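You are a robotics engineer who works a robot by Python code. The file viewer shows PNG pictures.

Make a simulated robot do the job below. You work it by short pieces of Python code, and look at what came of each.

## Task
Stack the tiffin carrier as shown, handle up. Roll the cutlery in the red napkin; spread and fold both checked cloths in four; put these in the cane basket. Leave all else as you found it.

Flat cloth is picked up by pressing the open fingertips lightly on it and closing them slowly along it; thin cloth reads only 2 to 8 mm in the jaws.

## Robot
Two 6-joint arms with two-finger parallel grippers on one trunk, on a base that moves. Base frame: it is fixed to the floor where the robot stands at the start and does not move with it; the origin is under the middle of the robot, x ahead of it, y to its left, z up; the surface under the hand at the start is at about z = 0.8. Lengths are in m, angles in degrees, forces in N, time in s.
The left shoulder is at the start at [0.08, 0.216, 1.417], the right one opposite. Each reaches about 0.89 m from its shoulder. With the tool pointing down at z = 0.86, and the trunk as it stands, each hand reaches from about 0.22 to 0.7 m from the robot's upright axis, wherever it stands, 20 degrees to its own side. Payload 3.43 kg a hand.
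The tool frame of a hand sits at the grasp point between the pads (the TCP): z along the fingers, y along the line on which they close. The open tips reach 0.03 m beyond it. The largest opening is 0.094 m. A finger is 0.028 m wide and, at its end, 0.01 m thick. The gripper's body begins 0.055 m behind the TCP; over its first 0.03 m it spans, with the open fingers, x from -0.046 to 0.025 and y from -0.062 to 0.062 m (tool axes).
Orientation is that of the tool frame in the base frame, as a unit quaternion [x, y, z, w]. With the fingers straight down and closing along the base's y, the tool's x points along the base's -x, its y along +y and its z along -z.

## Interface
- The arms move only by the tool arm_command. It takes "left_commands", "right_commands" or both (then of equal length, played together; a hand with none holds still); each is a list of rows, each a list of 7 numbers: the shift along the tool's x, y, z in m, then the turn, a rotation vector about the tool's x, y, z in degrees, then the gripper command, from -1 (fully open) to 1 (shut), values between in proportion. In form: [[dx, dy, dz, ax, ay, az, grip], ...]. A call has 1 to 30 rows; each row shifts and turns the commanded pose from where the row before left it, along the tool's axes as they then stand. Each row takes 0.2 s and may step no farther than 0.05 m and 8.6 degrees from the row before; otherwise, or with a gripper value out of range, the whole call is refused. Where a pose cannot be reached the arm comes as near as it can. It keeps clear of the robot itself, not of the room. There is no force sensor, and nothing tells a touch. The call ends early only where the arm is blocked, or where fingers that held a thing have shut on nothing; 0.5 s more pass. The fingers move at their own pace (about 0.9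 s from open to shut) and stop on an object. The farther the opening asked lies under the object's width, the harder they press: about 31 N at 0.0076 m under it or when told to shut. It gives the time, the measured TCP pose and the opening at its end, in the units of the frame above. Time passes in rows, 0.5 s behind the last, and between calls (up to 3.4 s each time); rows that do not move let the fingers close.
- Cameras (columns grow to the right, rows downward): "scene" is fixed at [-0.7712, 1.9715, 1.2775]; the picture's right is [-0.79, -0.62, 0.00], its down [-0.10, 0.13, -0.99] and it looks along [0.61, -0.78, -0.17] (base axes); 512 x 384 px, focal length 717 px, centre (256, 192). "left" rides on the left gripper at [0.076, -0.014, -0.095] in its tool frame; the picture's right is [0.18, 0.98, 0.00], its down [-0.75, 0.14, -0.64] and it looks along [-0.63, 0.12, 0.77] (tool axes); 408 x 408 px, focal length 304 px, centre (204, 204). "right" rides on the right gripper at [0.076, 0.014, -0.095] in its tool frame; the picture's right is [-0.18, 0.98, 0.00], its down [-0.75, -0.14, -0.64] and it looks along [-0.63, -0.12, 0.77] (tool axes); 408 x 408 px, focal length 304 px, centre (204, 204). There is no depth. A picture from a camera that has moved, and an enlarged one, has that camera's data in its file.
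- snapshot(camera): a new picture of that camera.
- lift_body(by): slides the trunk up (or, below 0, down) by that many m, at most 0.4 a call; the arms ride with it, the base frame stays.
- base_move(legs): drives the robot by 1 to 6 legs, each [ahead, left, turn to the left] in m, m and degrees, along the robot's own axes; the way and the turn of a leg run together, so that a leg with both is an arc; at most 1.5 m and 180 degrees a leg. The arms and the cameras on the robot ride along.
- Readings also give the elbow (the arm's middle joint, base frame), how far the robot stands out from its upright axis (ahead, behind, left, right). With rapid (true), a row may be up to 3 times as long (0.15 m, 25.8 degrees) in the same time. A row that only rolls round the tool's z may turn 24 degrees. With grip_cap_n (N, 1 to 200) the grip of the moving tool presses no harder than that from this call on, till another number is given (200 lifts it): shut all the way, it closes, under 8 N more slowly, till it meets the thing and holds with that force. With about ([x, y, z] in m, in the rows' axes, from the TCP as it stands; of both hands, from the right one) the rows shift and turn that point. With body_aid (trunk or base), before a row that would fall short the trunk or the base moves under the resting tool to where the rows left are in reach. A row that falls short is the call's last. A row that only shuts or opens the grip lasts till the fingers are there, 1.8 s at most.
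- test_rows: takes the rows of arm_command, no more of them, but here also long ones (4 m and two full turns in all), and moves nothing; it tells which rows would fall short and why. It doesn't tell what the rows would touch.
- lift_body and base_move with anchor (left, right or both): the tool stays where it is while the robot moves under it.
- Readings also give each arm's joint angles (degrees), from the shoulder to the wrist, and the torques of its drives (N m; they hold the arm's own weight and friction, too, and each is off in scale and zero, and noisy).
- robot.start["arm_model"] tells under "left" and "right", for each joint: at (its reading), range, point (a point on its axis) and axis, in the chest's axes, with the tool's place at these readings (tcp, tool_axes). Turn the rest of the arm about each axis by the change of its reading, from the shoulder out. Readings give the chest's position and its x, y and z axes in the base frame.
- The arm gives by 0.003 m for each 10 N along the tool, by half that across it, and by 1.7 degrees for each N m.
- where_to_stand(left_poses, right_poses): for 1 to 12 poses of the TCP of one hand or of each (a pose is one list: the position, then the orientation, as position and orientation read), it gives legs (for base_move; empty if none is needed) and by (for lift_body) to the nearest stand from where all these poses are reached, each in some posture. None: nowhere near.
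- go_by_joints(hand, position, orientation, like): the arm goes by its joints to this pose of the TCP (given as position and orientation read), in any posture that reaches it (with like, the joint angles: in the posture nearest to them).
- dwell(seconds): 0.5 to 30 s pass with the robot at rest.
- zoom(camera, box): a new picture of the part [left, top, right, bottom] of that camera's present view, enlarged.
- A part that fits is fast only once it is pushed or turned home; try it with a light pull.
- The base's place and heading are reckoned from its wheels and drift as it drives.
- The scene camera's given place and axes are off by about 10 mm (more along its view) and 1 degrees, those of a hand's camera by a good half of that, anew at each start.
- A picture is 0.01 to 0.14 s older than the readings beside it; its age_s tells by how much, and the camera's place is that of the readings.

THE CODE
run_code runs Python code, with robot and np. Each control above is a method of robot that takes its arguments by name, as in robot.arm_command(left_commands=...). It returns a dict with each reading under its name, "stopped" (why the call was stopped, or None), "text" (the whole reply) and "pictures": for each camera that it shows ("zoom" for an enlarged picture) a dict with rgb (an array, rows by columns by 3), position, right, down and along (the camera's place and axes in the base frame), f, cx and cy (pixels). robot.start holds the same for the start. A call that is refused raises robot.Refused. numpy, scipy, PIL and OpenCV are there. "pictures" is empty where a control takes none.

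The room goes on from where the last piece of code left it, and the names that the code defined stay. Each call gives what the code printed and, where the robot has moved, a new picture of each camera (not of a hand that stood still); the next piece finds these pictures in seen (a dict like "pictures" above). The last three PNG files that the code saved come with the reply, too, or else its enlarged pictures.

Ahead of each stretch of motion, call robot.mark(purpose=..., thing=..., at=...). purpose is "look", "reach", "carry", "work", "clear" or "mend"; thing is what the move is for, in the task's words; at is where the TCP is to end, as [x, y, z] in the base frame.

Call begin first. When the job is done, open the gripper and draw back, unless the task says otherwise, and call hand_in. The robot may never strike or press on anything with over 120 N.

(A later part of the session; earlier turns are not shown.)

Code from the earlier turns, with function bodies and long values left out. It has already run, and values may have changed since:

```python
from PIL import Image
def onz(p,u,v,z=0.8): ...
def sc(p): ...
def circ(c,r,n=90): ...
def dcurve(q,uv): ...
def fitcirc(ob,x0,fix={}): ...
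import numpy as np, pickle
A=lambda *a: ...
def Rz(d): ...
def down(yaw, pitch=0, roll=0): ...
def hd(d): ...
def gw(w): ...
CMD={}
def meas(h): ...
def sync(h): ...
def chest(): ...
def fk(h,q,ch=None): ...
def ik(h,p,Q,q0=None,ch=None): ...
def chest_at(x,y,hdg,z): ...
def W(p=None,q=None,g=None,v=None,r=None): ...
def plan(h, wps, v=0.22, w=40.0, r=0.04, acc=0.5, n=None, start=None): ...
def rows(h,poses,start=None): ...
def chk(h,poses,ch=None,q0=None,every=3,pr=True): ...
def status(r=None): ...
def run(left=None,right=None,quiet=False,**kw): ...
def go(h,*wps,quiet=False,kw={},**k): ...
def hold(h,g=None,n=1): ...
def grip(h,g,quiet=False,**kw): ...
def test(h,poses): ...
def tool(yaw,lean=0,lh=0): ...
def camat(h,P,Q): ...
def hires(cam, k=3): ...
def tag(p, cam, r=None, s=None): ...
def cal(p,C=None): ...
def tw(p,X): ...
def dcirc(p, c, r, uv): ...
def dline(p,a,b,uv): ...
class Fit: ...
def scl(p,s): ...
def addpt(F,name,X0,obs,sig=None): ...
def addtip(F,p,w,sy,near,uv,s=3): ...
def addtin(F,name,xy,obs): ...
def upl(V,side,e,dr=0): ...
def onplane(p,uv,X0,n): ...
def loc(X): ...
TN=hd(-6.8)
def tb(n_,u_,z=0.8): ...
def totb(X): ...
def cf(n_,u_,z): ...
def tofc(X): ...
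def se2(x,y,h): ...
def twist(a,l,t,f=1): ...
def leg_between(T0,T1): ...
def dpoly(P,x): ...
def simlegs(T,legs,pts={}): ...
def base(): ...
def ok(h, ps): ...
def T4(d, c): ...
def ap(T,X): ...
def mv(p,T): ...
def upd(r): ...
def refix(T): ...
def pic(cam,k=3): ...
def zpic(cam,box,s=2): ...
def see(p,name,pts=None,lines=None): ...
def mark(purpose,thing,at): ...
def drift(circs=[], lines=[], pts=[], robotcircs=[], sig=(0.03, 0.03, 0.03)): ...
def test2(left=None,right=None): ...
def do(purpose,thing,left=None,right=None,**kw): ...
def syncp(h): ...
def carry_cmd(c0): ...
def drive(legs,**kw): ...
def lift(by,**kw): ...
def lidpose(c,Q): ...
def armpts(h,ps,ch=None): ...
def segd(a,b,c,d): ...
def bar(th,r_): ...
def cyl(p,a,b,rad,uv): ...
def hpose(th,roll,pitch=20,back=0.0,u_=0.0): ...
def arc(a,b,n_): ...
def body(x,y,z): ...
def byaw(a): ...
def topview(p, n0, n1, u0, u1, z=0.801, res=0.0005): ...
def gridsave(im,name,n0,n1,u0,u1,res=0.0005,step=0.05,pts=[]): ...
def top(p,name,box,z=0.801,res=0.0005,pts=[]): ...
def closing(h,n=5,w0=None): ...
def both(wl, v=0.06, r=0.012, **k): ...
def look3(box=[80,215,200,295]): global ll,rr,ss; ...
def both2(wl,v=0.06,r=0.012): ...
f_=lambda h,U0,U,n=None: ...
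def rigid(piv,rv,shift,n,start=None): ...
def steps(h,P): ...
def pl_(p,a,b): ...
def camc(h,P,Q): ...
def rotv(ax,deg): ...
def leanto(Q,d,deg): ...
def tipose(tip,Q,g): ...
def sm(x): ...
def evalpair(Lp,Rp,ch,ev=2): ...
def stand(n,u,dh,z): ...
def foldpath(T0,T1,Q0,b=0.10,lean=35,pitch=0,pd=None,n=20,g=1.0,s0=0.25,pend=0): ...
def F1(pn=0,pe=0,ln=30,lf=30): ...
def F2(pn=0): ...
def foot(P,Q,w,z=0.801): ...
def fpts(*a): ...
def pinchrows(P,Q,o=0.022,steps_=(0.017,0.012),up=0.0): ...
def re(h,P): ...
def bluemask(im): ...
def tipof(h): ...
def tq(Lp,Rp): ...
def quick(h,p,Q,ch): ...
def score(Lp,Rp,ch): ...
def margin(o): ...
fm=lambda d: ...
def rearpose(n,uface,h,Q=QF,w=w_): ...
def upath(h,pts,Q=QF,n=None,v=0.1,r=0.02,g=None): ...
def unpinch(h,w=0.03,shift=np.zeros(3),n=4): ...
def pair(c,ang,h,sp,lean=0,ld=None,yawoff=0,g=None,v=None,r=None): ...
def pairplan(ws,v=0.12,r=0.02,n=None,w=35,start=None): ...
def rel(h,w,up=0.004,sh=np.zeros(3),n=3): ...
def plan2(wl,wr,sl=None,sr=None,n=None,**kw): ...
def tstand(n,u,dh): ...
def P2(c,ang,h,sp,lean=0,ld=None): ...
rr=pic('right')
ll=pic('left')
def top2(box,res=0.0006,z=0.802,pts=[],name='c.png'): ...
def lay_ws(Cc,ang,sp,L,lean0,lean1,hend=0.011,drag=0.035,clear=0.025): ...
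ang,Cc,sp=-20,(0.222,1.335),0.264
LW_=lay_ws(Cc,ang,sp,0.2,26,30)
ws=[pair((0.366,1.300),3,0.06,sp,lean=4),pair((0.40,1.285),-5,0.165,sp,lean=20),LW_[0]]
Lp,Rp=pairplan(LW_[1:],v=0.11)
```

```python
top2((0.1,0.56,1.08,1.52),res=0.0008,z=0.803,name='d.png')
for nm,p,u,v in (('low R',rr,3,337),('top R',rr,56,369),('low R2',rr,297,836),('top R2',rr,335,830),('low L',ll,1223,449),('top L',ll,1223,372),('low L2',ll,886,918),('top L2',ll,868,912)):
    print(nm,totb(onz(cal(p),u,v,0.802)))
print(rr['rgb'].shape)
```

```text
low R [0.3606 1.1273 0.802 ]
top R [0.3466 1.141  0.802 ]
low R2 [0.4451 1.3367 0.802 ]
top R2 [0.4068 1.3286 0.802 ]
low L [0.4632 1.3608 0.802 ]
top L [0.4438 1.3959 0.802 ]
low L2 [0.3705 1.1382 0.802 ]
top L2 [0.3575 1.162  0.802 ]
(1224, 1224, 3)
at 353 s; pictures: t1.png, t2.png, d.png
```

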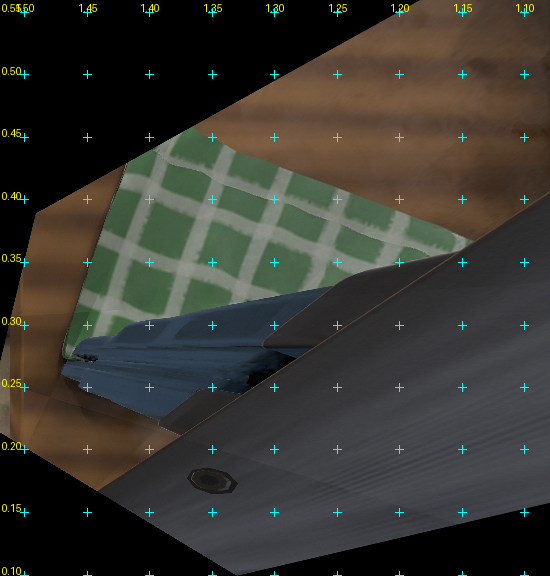

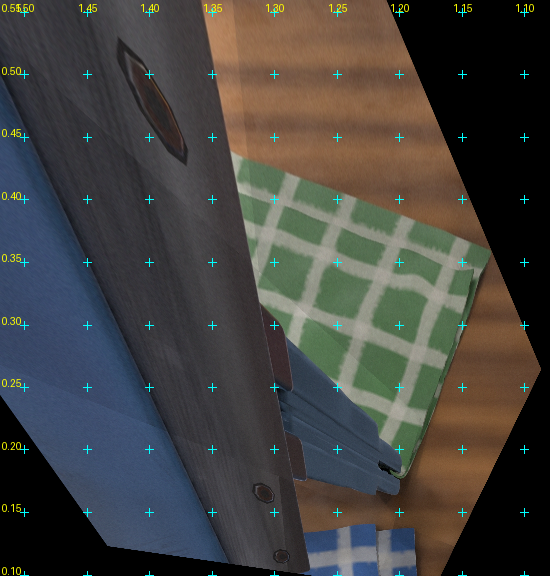

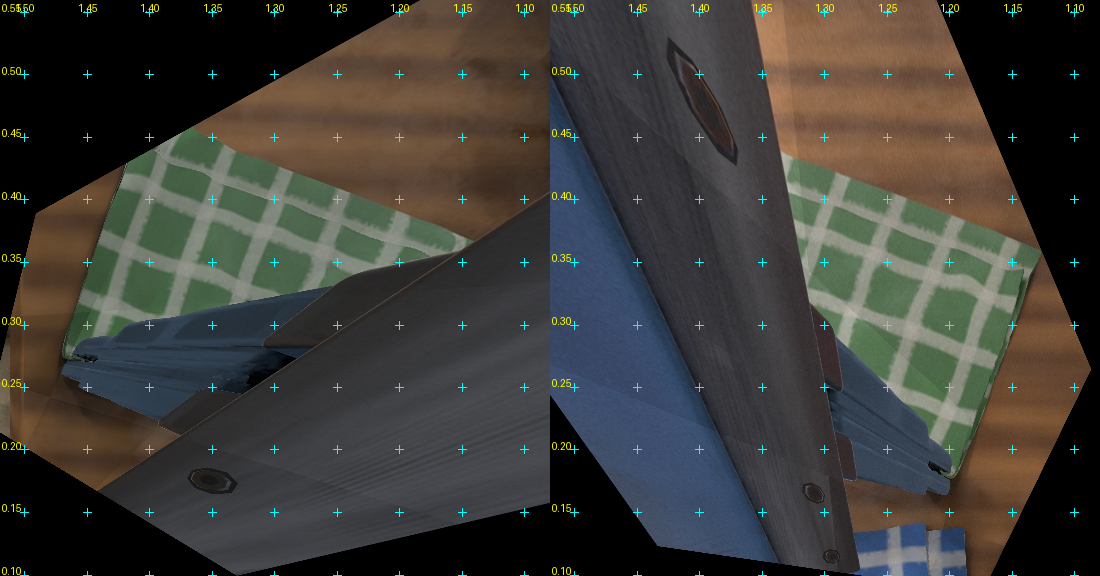

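```python
e3=Rz(-20).apply(TN)
Lr=rel('left',0.032,up=0.007,sh=-e3*0.003); Rr_=rel('right',0.032,up=0.007,sh=-e3*0.003)
g=gw(0.032)
ws=[pair((0.205,1.341),-20,0.05,0.264,lean=27,g=g),pair((0.25,1.32),15,0.085,0.235,lean=14,ld=TN,g=gw(0.04)),pair((0.29,1.308),50,0.085,0.2,lean=4,ld=TN,g=gw(0.044)),pair((0.310,1.303),70,0.07,0.187,g=gw(0.044))]
Lp,Rp=pairplan(ws,v=0.16,w=38,start=(Lr[-1],Rr_[-1]))
print(len(Lp),evalpair(Lp,Rp,chest(),ev=1),fm(score(Lp,Rp,chest())))
Lp=Lr+Lp;Rp=Rr_+Rp
print(tq(Lp,Rp),steps('left',Lp),steps('right',Rp))
```

```text
20 ({'left': (0.0, 14), 'right': (0.0, 19)}, 'arm gap 0.151 hand gap 0.187', 'q6min', [-112, -104], 'q4max', [117, 111], 'q4min', [104, 60]) {'q1L': 18.248, 'q1R': 53.582, 'D': 0.627, 'q6': 105.867, 'gap': 0.156}
(True, '') (np.float64(0.022496032320492534), np.float64(5.347139173023398)) (np.float64(0.021118041340546068), np.float64(5.347139173023399))
at 353 s; pictures: scene
```

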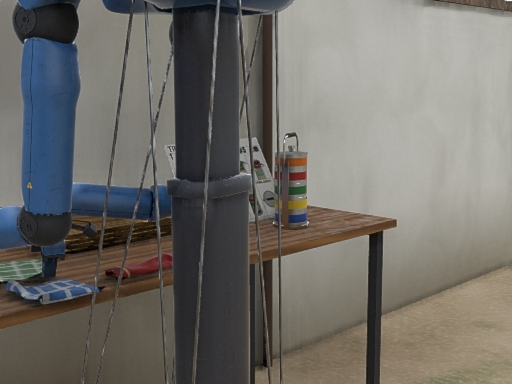

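```python
o=do('clear','green checked cloth',left=Lp[:6],right=Rp[:6])
print(o['left_gripper_width'],o['right_gripper_width'])
look3([0,200,130,320])
```

```text
t=355.1 stopped=None base=[0.2697, 0.9492, 5.42] chest z=1.373
 left p=[0.7307 1.2119 0.8825] w=0.0316 off(mm)=[-0.5 -0.6 -0.6] rot 0.2 q=[7.5, -2.8, 0.0, 110.1, 14.6, -87.0, -122.0] tq=[-0.09, 8.05, -0.21, 7.61, 0.39, 0.6, 0.01]
 right p=[0.637  0.9767 0.8828] w=0.0316 off(mm)=[-1.2 -0.7 -0.3] rot 0.2 q=[-49.2, -3.5, 0.0, 110.9, -24.8, -100.8, -20.6] tq=[-0.75, 7.68, -0.24, 6.87, -0.63, 0.36, -0.04]
0.0316 0.0316
at 355 s; pictures: scene, right, left, a.png, b.png, c.png
```

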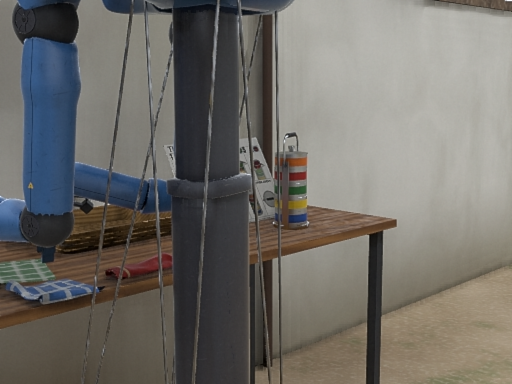

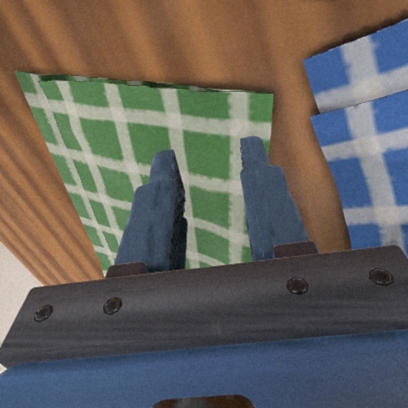

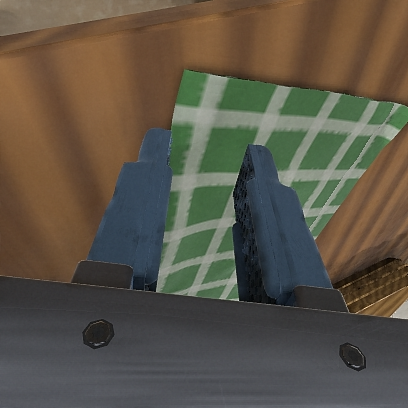

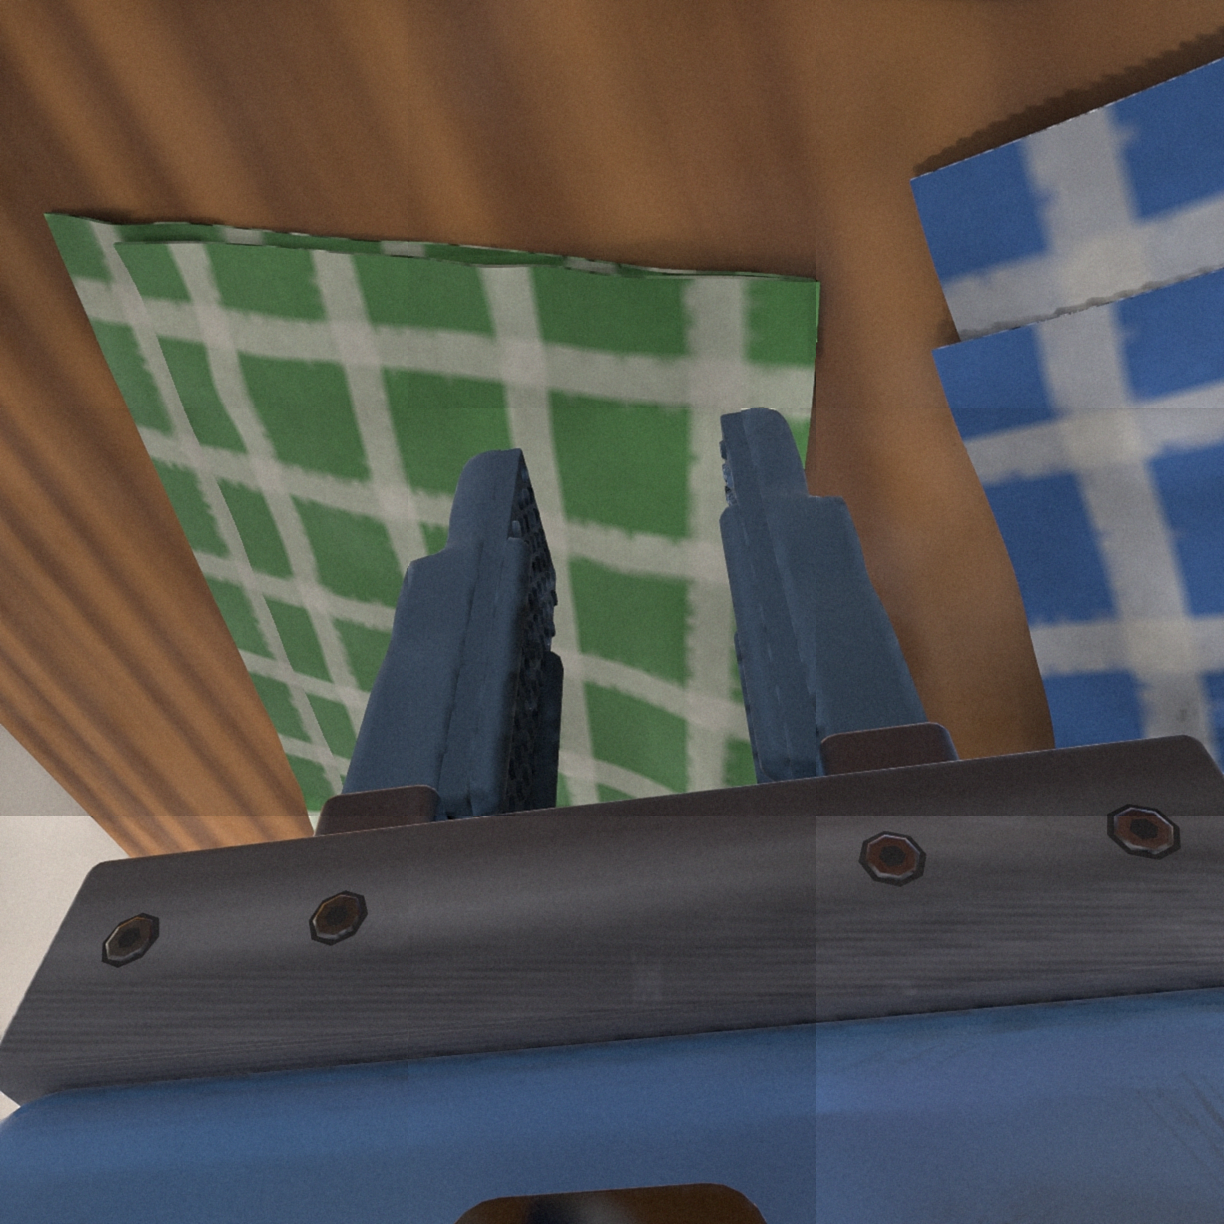

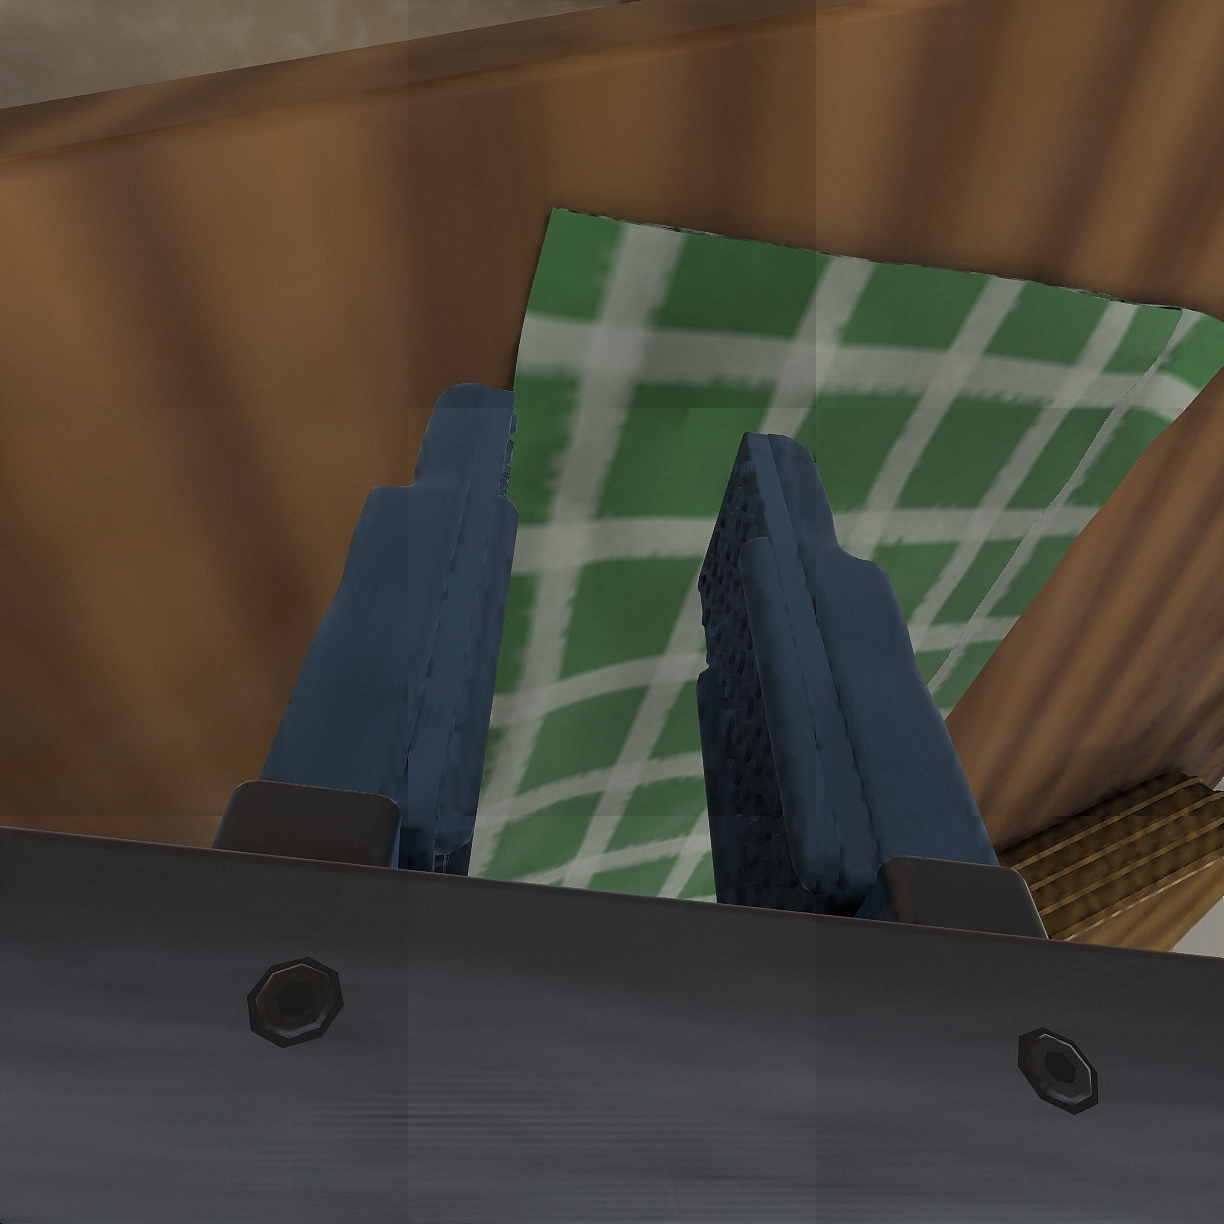

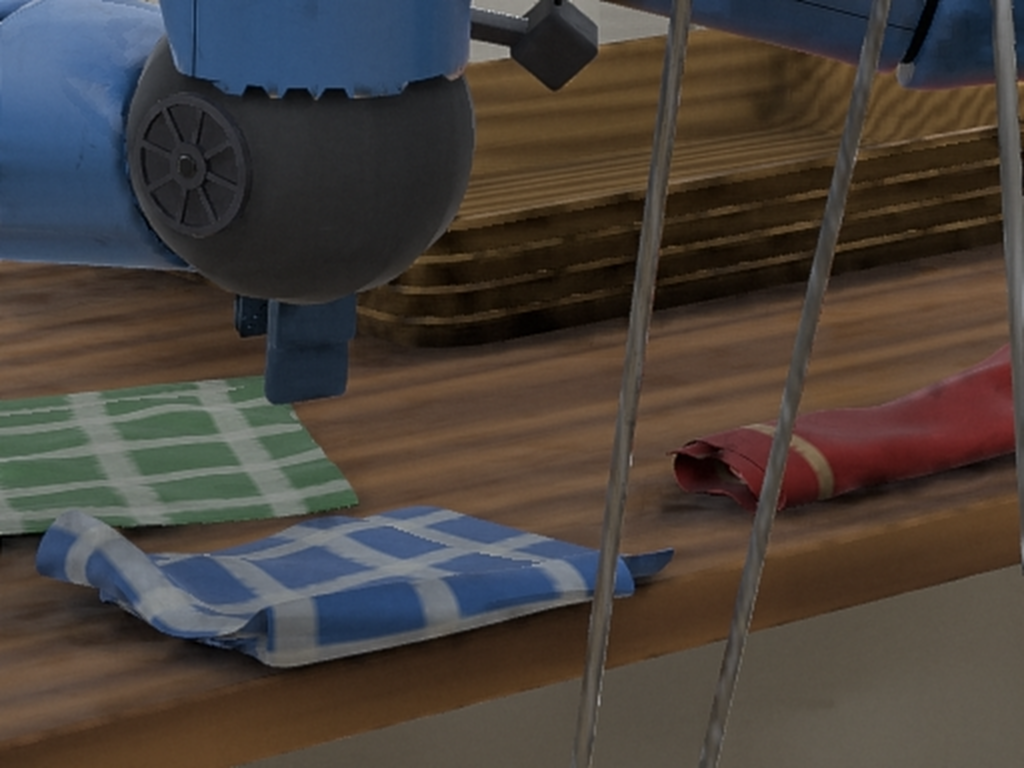

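```python
GC={}
for nm,p,u,v,z in (('lowR',rr,45,212,0.801),('topR',rr,115,243,0.804),('creaseR',rr,820,282,0.803),('creaseL',ll,553,208,0.803),('topL',ll,1184,309,0.804)):
    GC[nm]=totb(onz(cal(p),u,v,z))[:2]; print(nm,GC[nm])
print('crease mid',(GC['creaseR']+GC['creaseL'])/2,'top hem mid',(GC['topR']+GC['topL'])/2, np.linalg.norm(GC['creaseR']-GC['creaseL']))
rr_b,ll_b=rr,ll
Lq,Rq=Lp[6:],Rp[6:]
print(steps('left',Lq),steps('right',Rq))
o=do('reach','green checked cloth',left=Lq,right=Rq)
look3([0,200,130,320])
pts=fpts(CMD['left'][0],CMD['left'][1],0.044)+fpts(CMD['right'][0],CMD['right'][1],0.044)
top2((0.1,0.56,1.08,1.52),res=0.0007,z=0.803,name='d.png',pts=pts)
```

```text
lowR [0.3634 1.1271]
topR [0.3395 1.1417]
creaseR [0.1575 1.2021]
creaseL [0.2573 1.4803]
topL [0.4391 1.4156]
crease mid [0.2074 1.3412] top hem mid [0.3893 1.2787] 0.2955336071397768
(np.float64(0.01091119553915483), np.float64(5.347139173023398)) (np.float64(0.019236274652808163), np.float64(5.347139173023399))
t=359.0 stopped=None base=[0.2697, 0.9492, 5.42] chest z=1.373
 left p=[0.7045 1.0853 0.9004] w=0.0425 off(mm)=[-0.6 -0.8  0.4] rot 0.2 q=[-18.3, 6.9, 0.0, 105.7, 0.1, -112.7, -13.9] tq=[0.69, 9.27, -0.36, 7.48, 0.16, 0.24, 0.0]
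 right p=[0.8712 1.001  0.8996] w=0.0425 off(mm)=[-0.8 -0.8 -0.4] rot 0.1 q=[-21.8, 36.8, 0.0, 59.8, -0.1, -96.7, -126.1] tq=[-0.74, 19.74, -1.13, 7.48, -0.17, 0.16, -0.05]
at 359 s; pictures: scene, right, left, t1.png, t2.png, d.png
```

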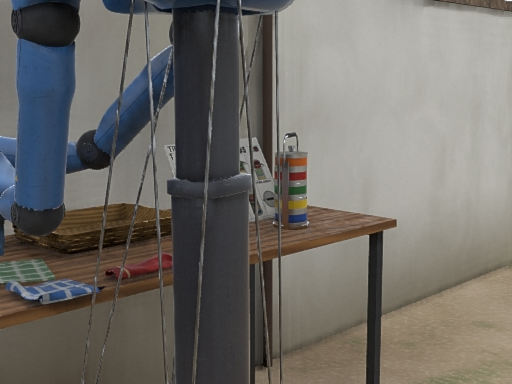

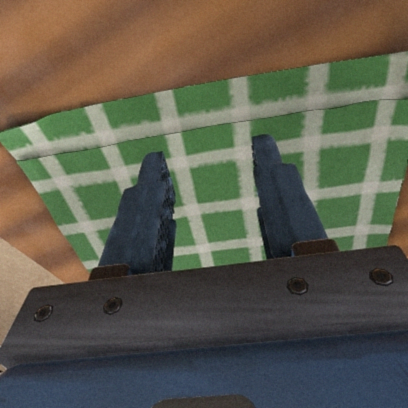

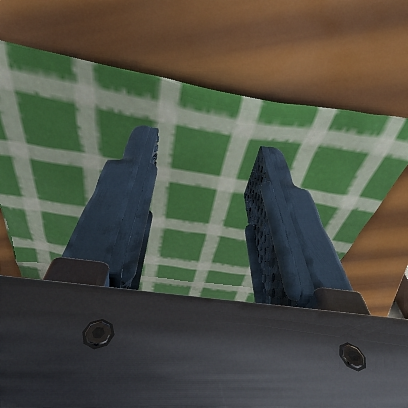

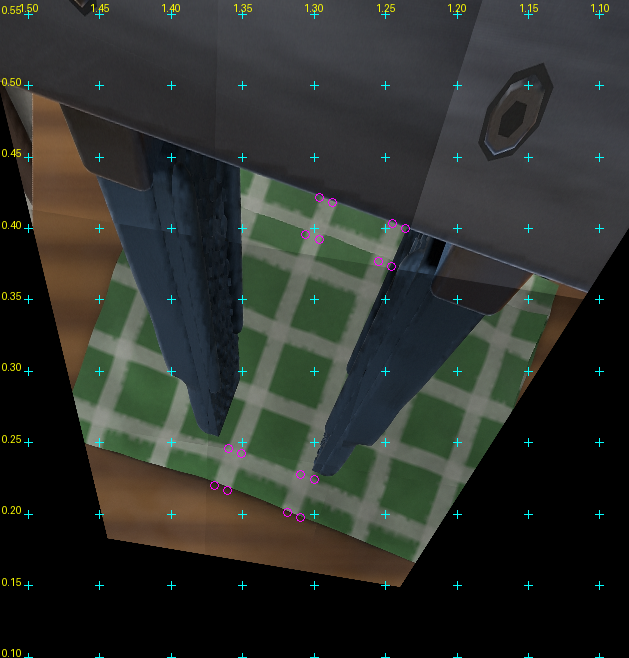

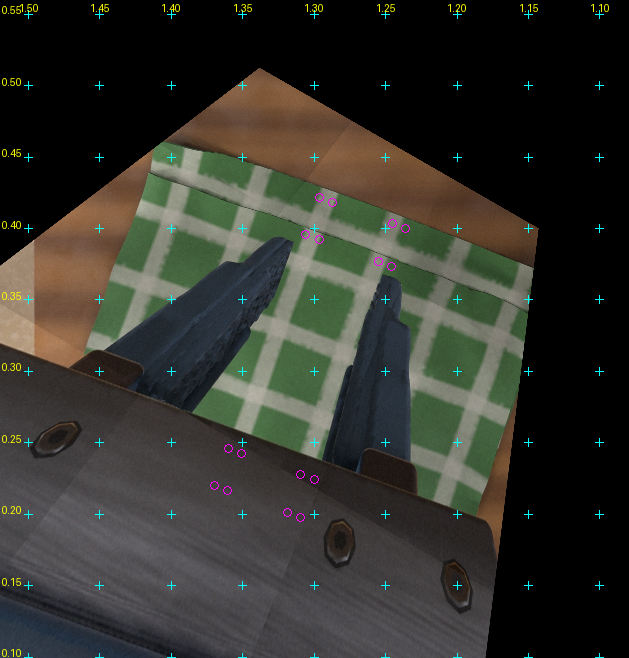

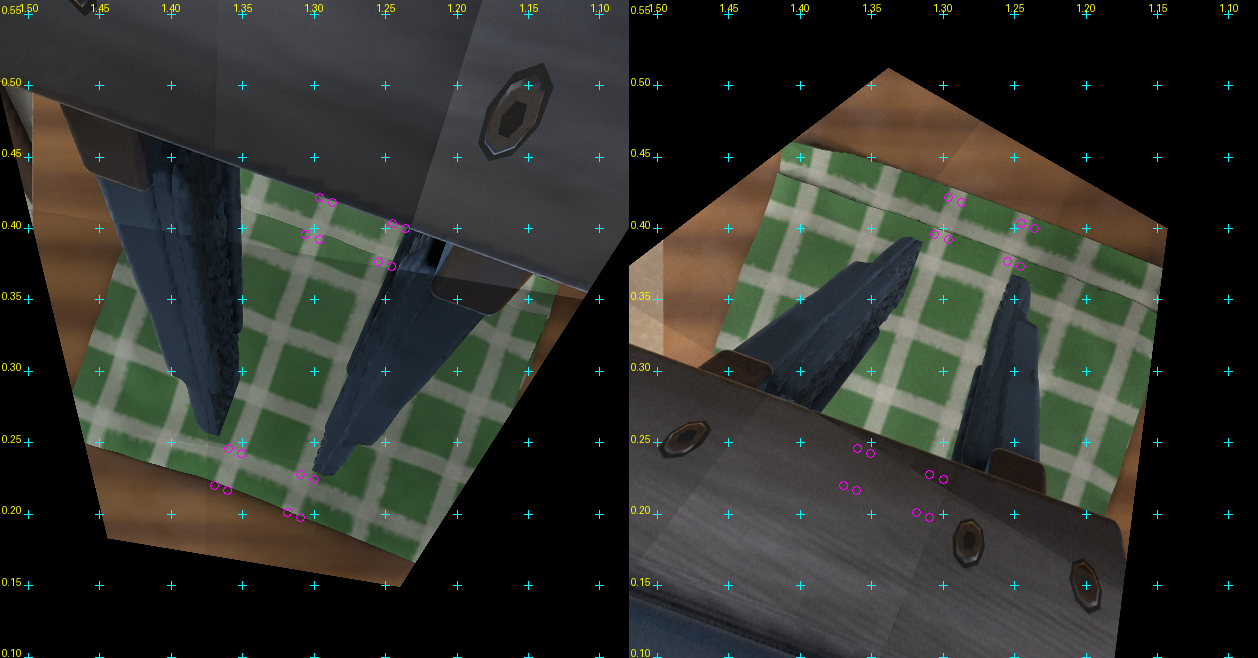

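```python
e2=A([np.cos(np.radians(-20)),np.sin(np.radians(-20))])
pL=A([0.222,1.335])+0.001*e2; pR=A([0.398,1.271])+0.004*e2
C2=(pL+pR)/2; sp2=np.linalg.norm(pR-pL); print(C2,sp2)
g=gw(0.044)
ws=[pair(C2,70,0.013,sp2,g=g)]
Lp,Rp=pairplan(ws,v=0.12)
print(len(Lp),tq(Lp,Rp))
o=do('reach','green checked cloth',left=Lp,right=Rp)
look3([0,200,130,320])
pts=fpts(CMD['left'][0],CMD['left'][1],0.044)+fpts(CMD['right'][0],CMD['right'][1],0.044)
top2((0.15,0.48,1.18,1.42),res=0.0004,z=0.802,name='d.png',pts=pts)
see(rr,'a.png');see(ll,'b.png');Image.open('d.png').save('e.png')
```

```text
[0.3123 1.3021] 0.1902751984431681
4 (True, '')
t=360.2 stopped=None base=[0.2697, 0.9492, 5.42] chest z=1.373
 left p=[0.7056 1.0848 0.8425] w=0.0425 off(mm)=[-0.3 -0.9 -0.5] rot 0.3 q=[-18.3, 5.5, 0.0, 96.9, 0.1, -102.5, -14.0] tq=[0.57, 9.33, -0.17, 7.52, 0.13, 0.14, 0.04]
 right p=[0.8742 0.999  0.8427] w=0.0425 off(mm)=[-1.5 -1.  -0.3] rot 0.1 q=[-21.4, 38.7, 0.0, 46.2, -0.1, -85.0, -126.3] tq=[-0.79, 20.44, -1.02, 7.19, -0.06, 0.0, 0.05]
at 360 s; pictures: scene, right, left, a.png, b.png, e.png
```

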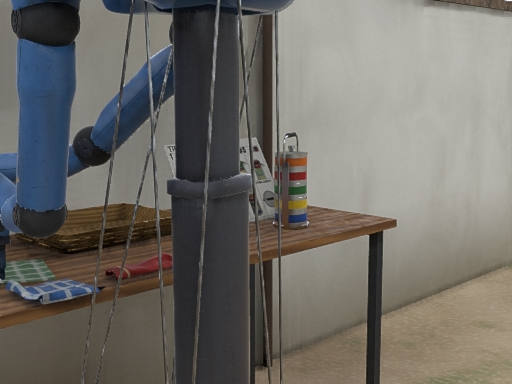

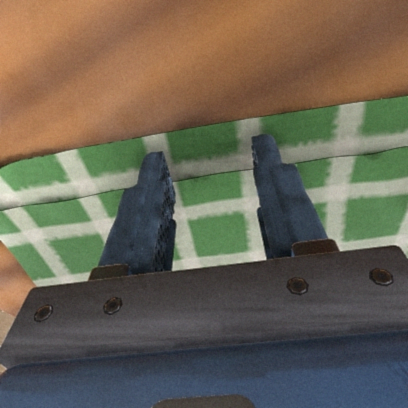

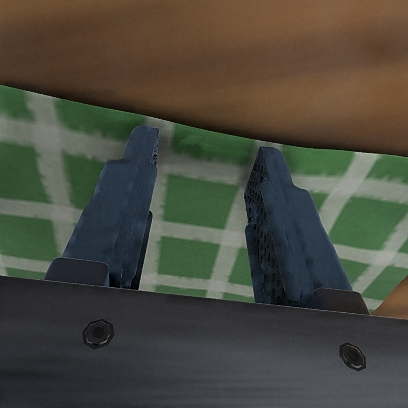

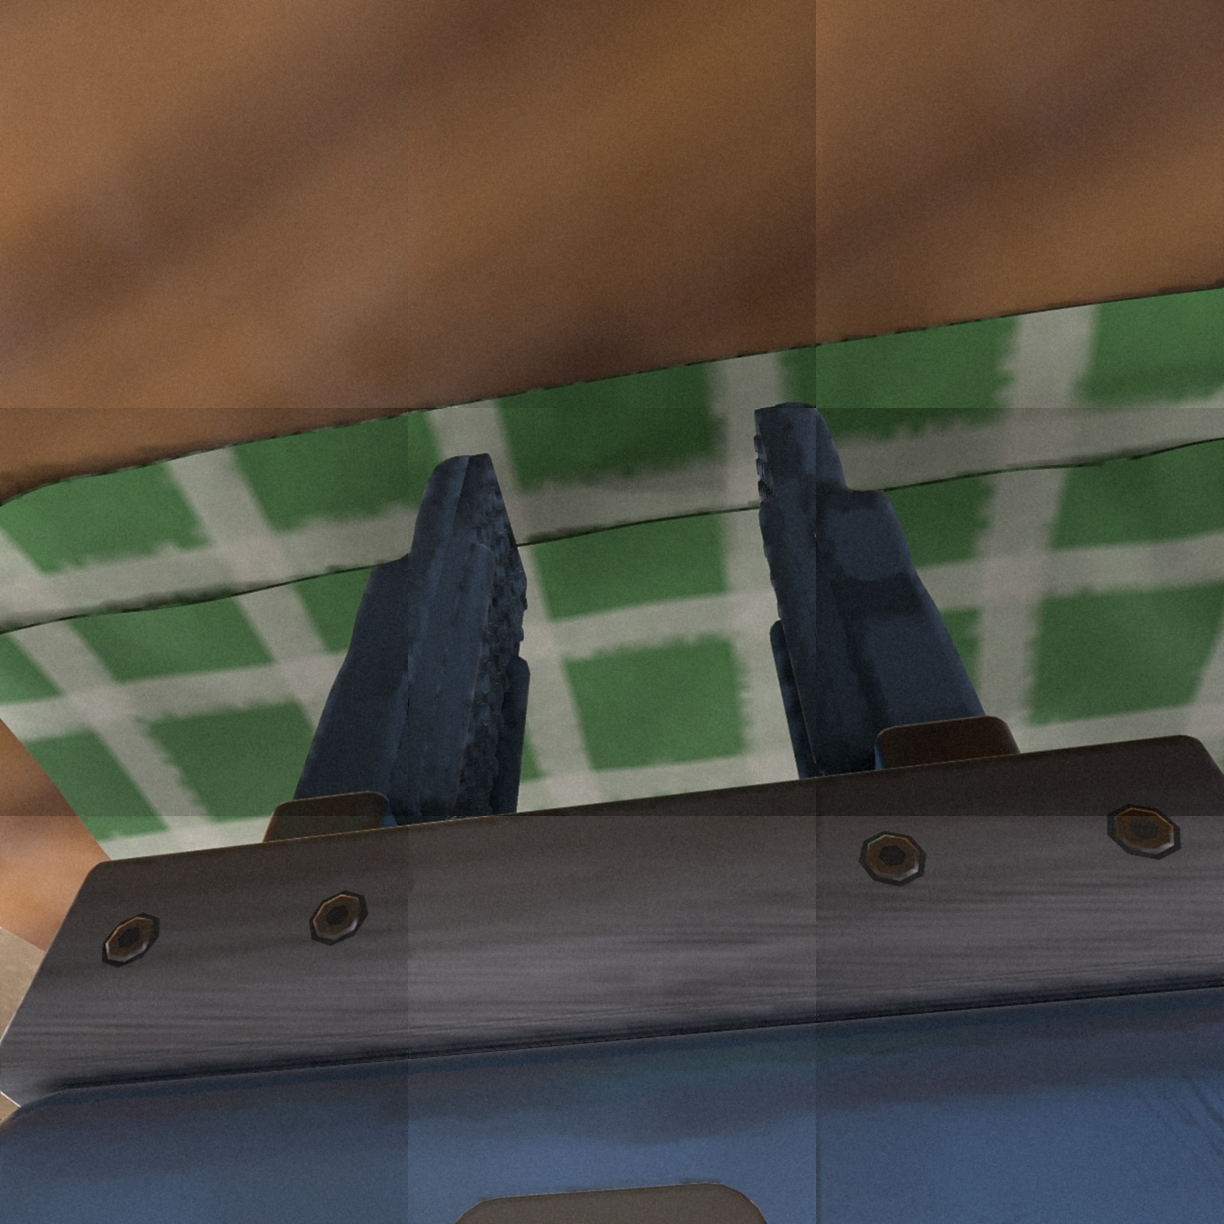

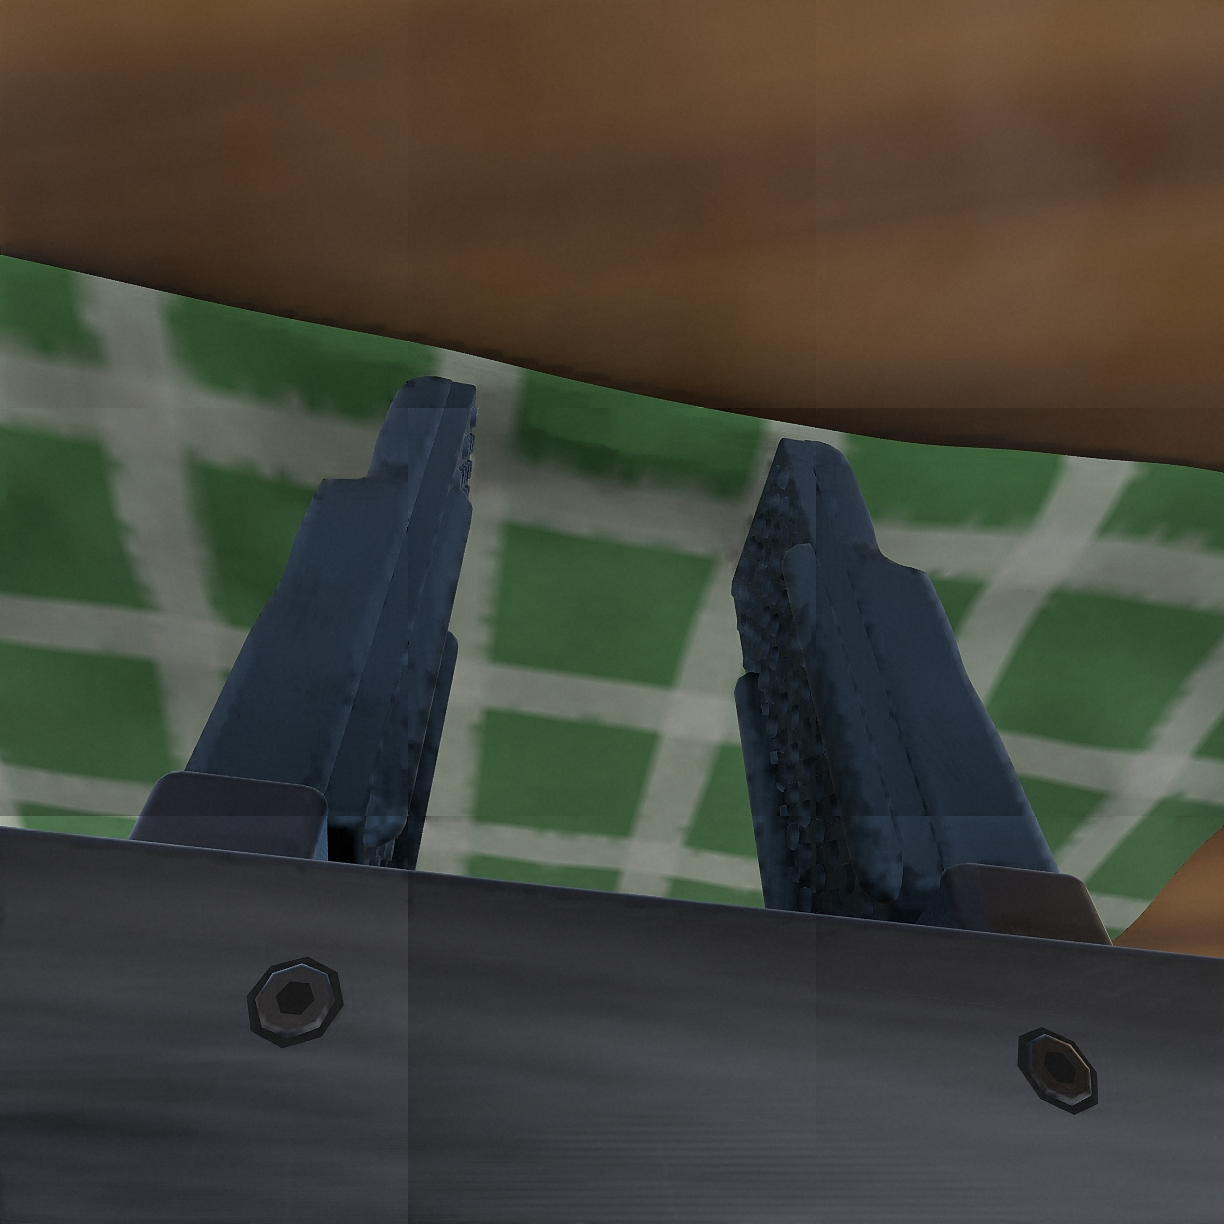

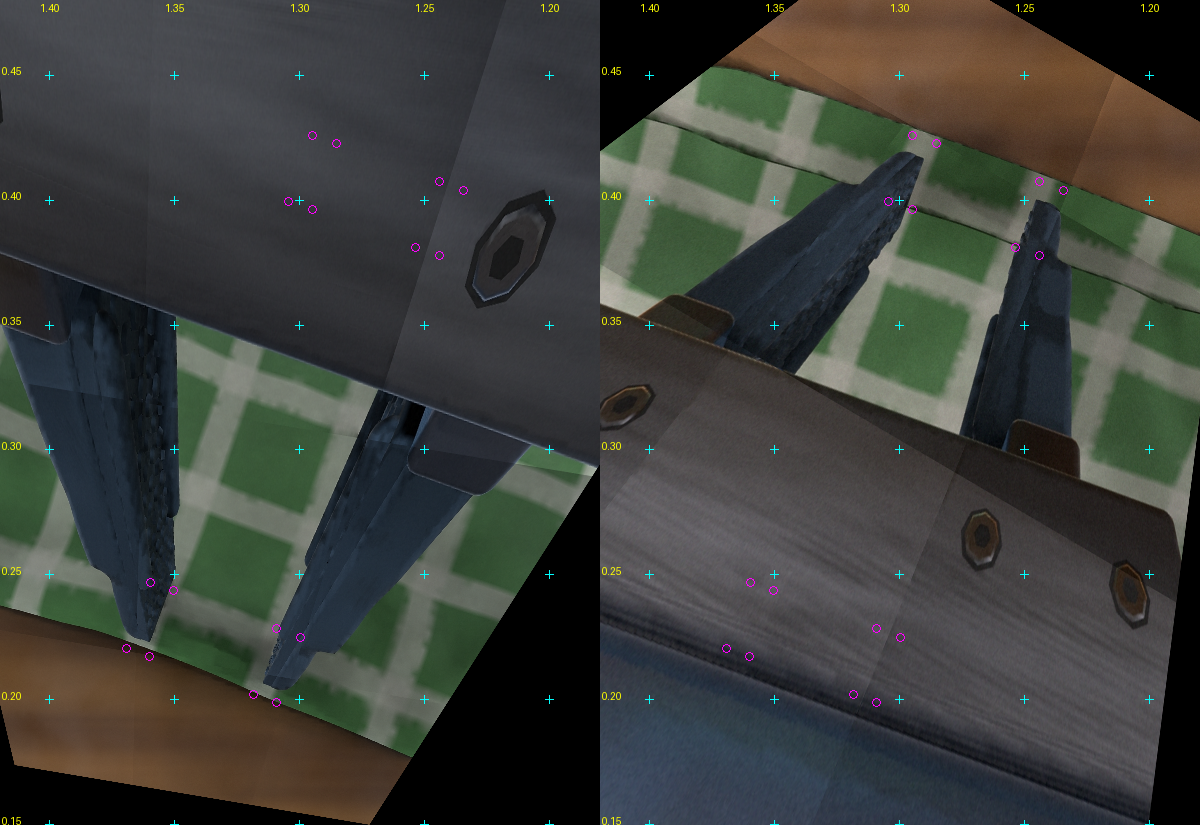

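```python
w_=pair(C2+0.0005*e2,70,0.0,sp2+0.001,g=g)
QL2,QR2=CMD['left'][1],CMD['right'][1]
pl=CMD['left'][0].copy(); pl[2]=0.8314
pr=CMD['right'][0]+Rz(-20).apply(TN)*0.0015; pr[2]=0.830
Lp,Rp=plan2([W(pl,QL2,g=g)],[W(pr,QR2,g=g)],v=0.03,n=2)
o=do('reach','green checked cloth',left=Lp,right=Rp)
o=do('work','green checked cloth',left=hold('left',1.0,2),right=hold('right',1.0,2),grip_cap_n=7)
look3([0,230,120,320])
```

```text
t=361.4 stopped=None base=[0.2696, 0.9492, 5.42] chest z=1.373
 left p=[0.7048 1.0845 0.8322] w=0.0425 off(mm)=[-1.1 -1.2  0.8] rot 0.1 q=[-18.4, 5.2, 0.0, 95.3, 0.1, -100.5, -13.9] tq=[0.01, 8.17, -0.23, 6.84, 0.2, 0.0, 0.02]
 right p=[0.8762 0.9987 0.8319] w=0.0425 off(mm)=[-0.8 -0.6  1.9] rot 0.1 q=[-21.3, 40.0, 0.0, 41.7, -0.1, -81.7, -126.4] tq=[-0.1, 18.58, -0.8, 6.05, 0.03, 0.36, -0.07]
t=365.0 stopped=None base=[0.2696, 0.9492, 5.42] chest z=1.373
 left p=[0.7053 1.0844 0.8321] w=0.0024 off(mm)=[-0.6 -1.3  0.7] rot 0.3 q=[-18.6, 5.2, 0.0, 95.3, -0.3, -100.4, -13.8] tq=[-0.08, 7.84, -0.07, 6.38, 0.13, -0.09, 0.01]
 right p=[0.8756 0.9991 0.832 ] w=0.0027 off(mm)=[-1.4 -0.2  2. ] rot 0.4 q=[-21.2, 40.1, 0.0, 41.5, 0.2, -81.9, -126.6] tq=[0.7, 19.15, -0.91, 5.59, -0.62, 0.3, 0.01]
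at 365 s; pictures: scene, right, left, a.png, b.png, c.png
```

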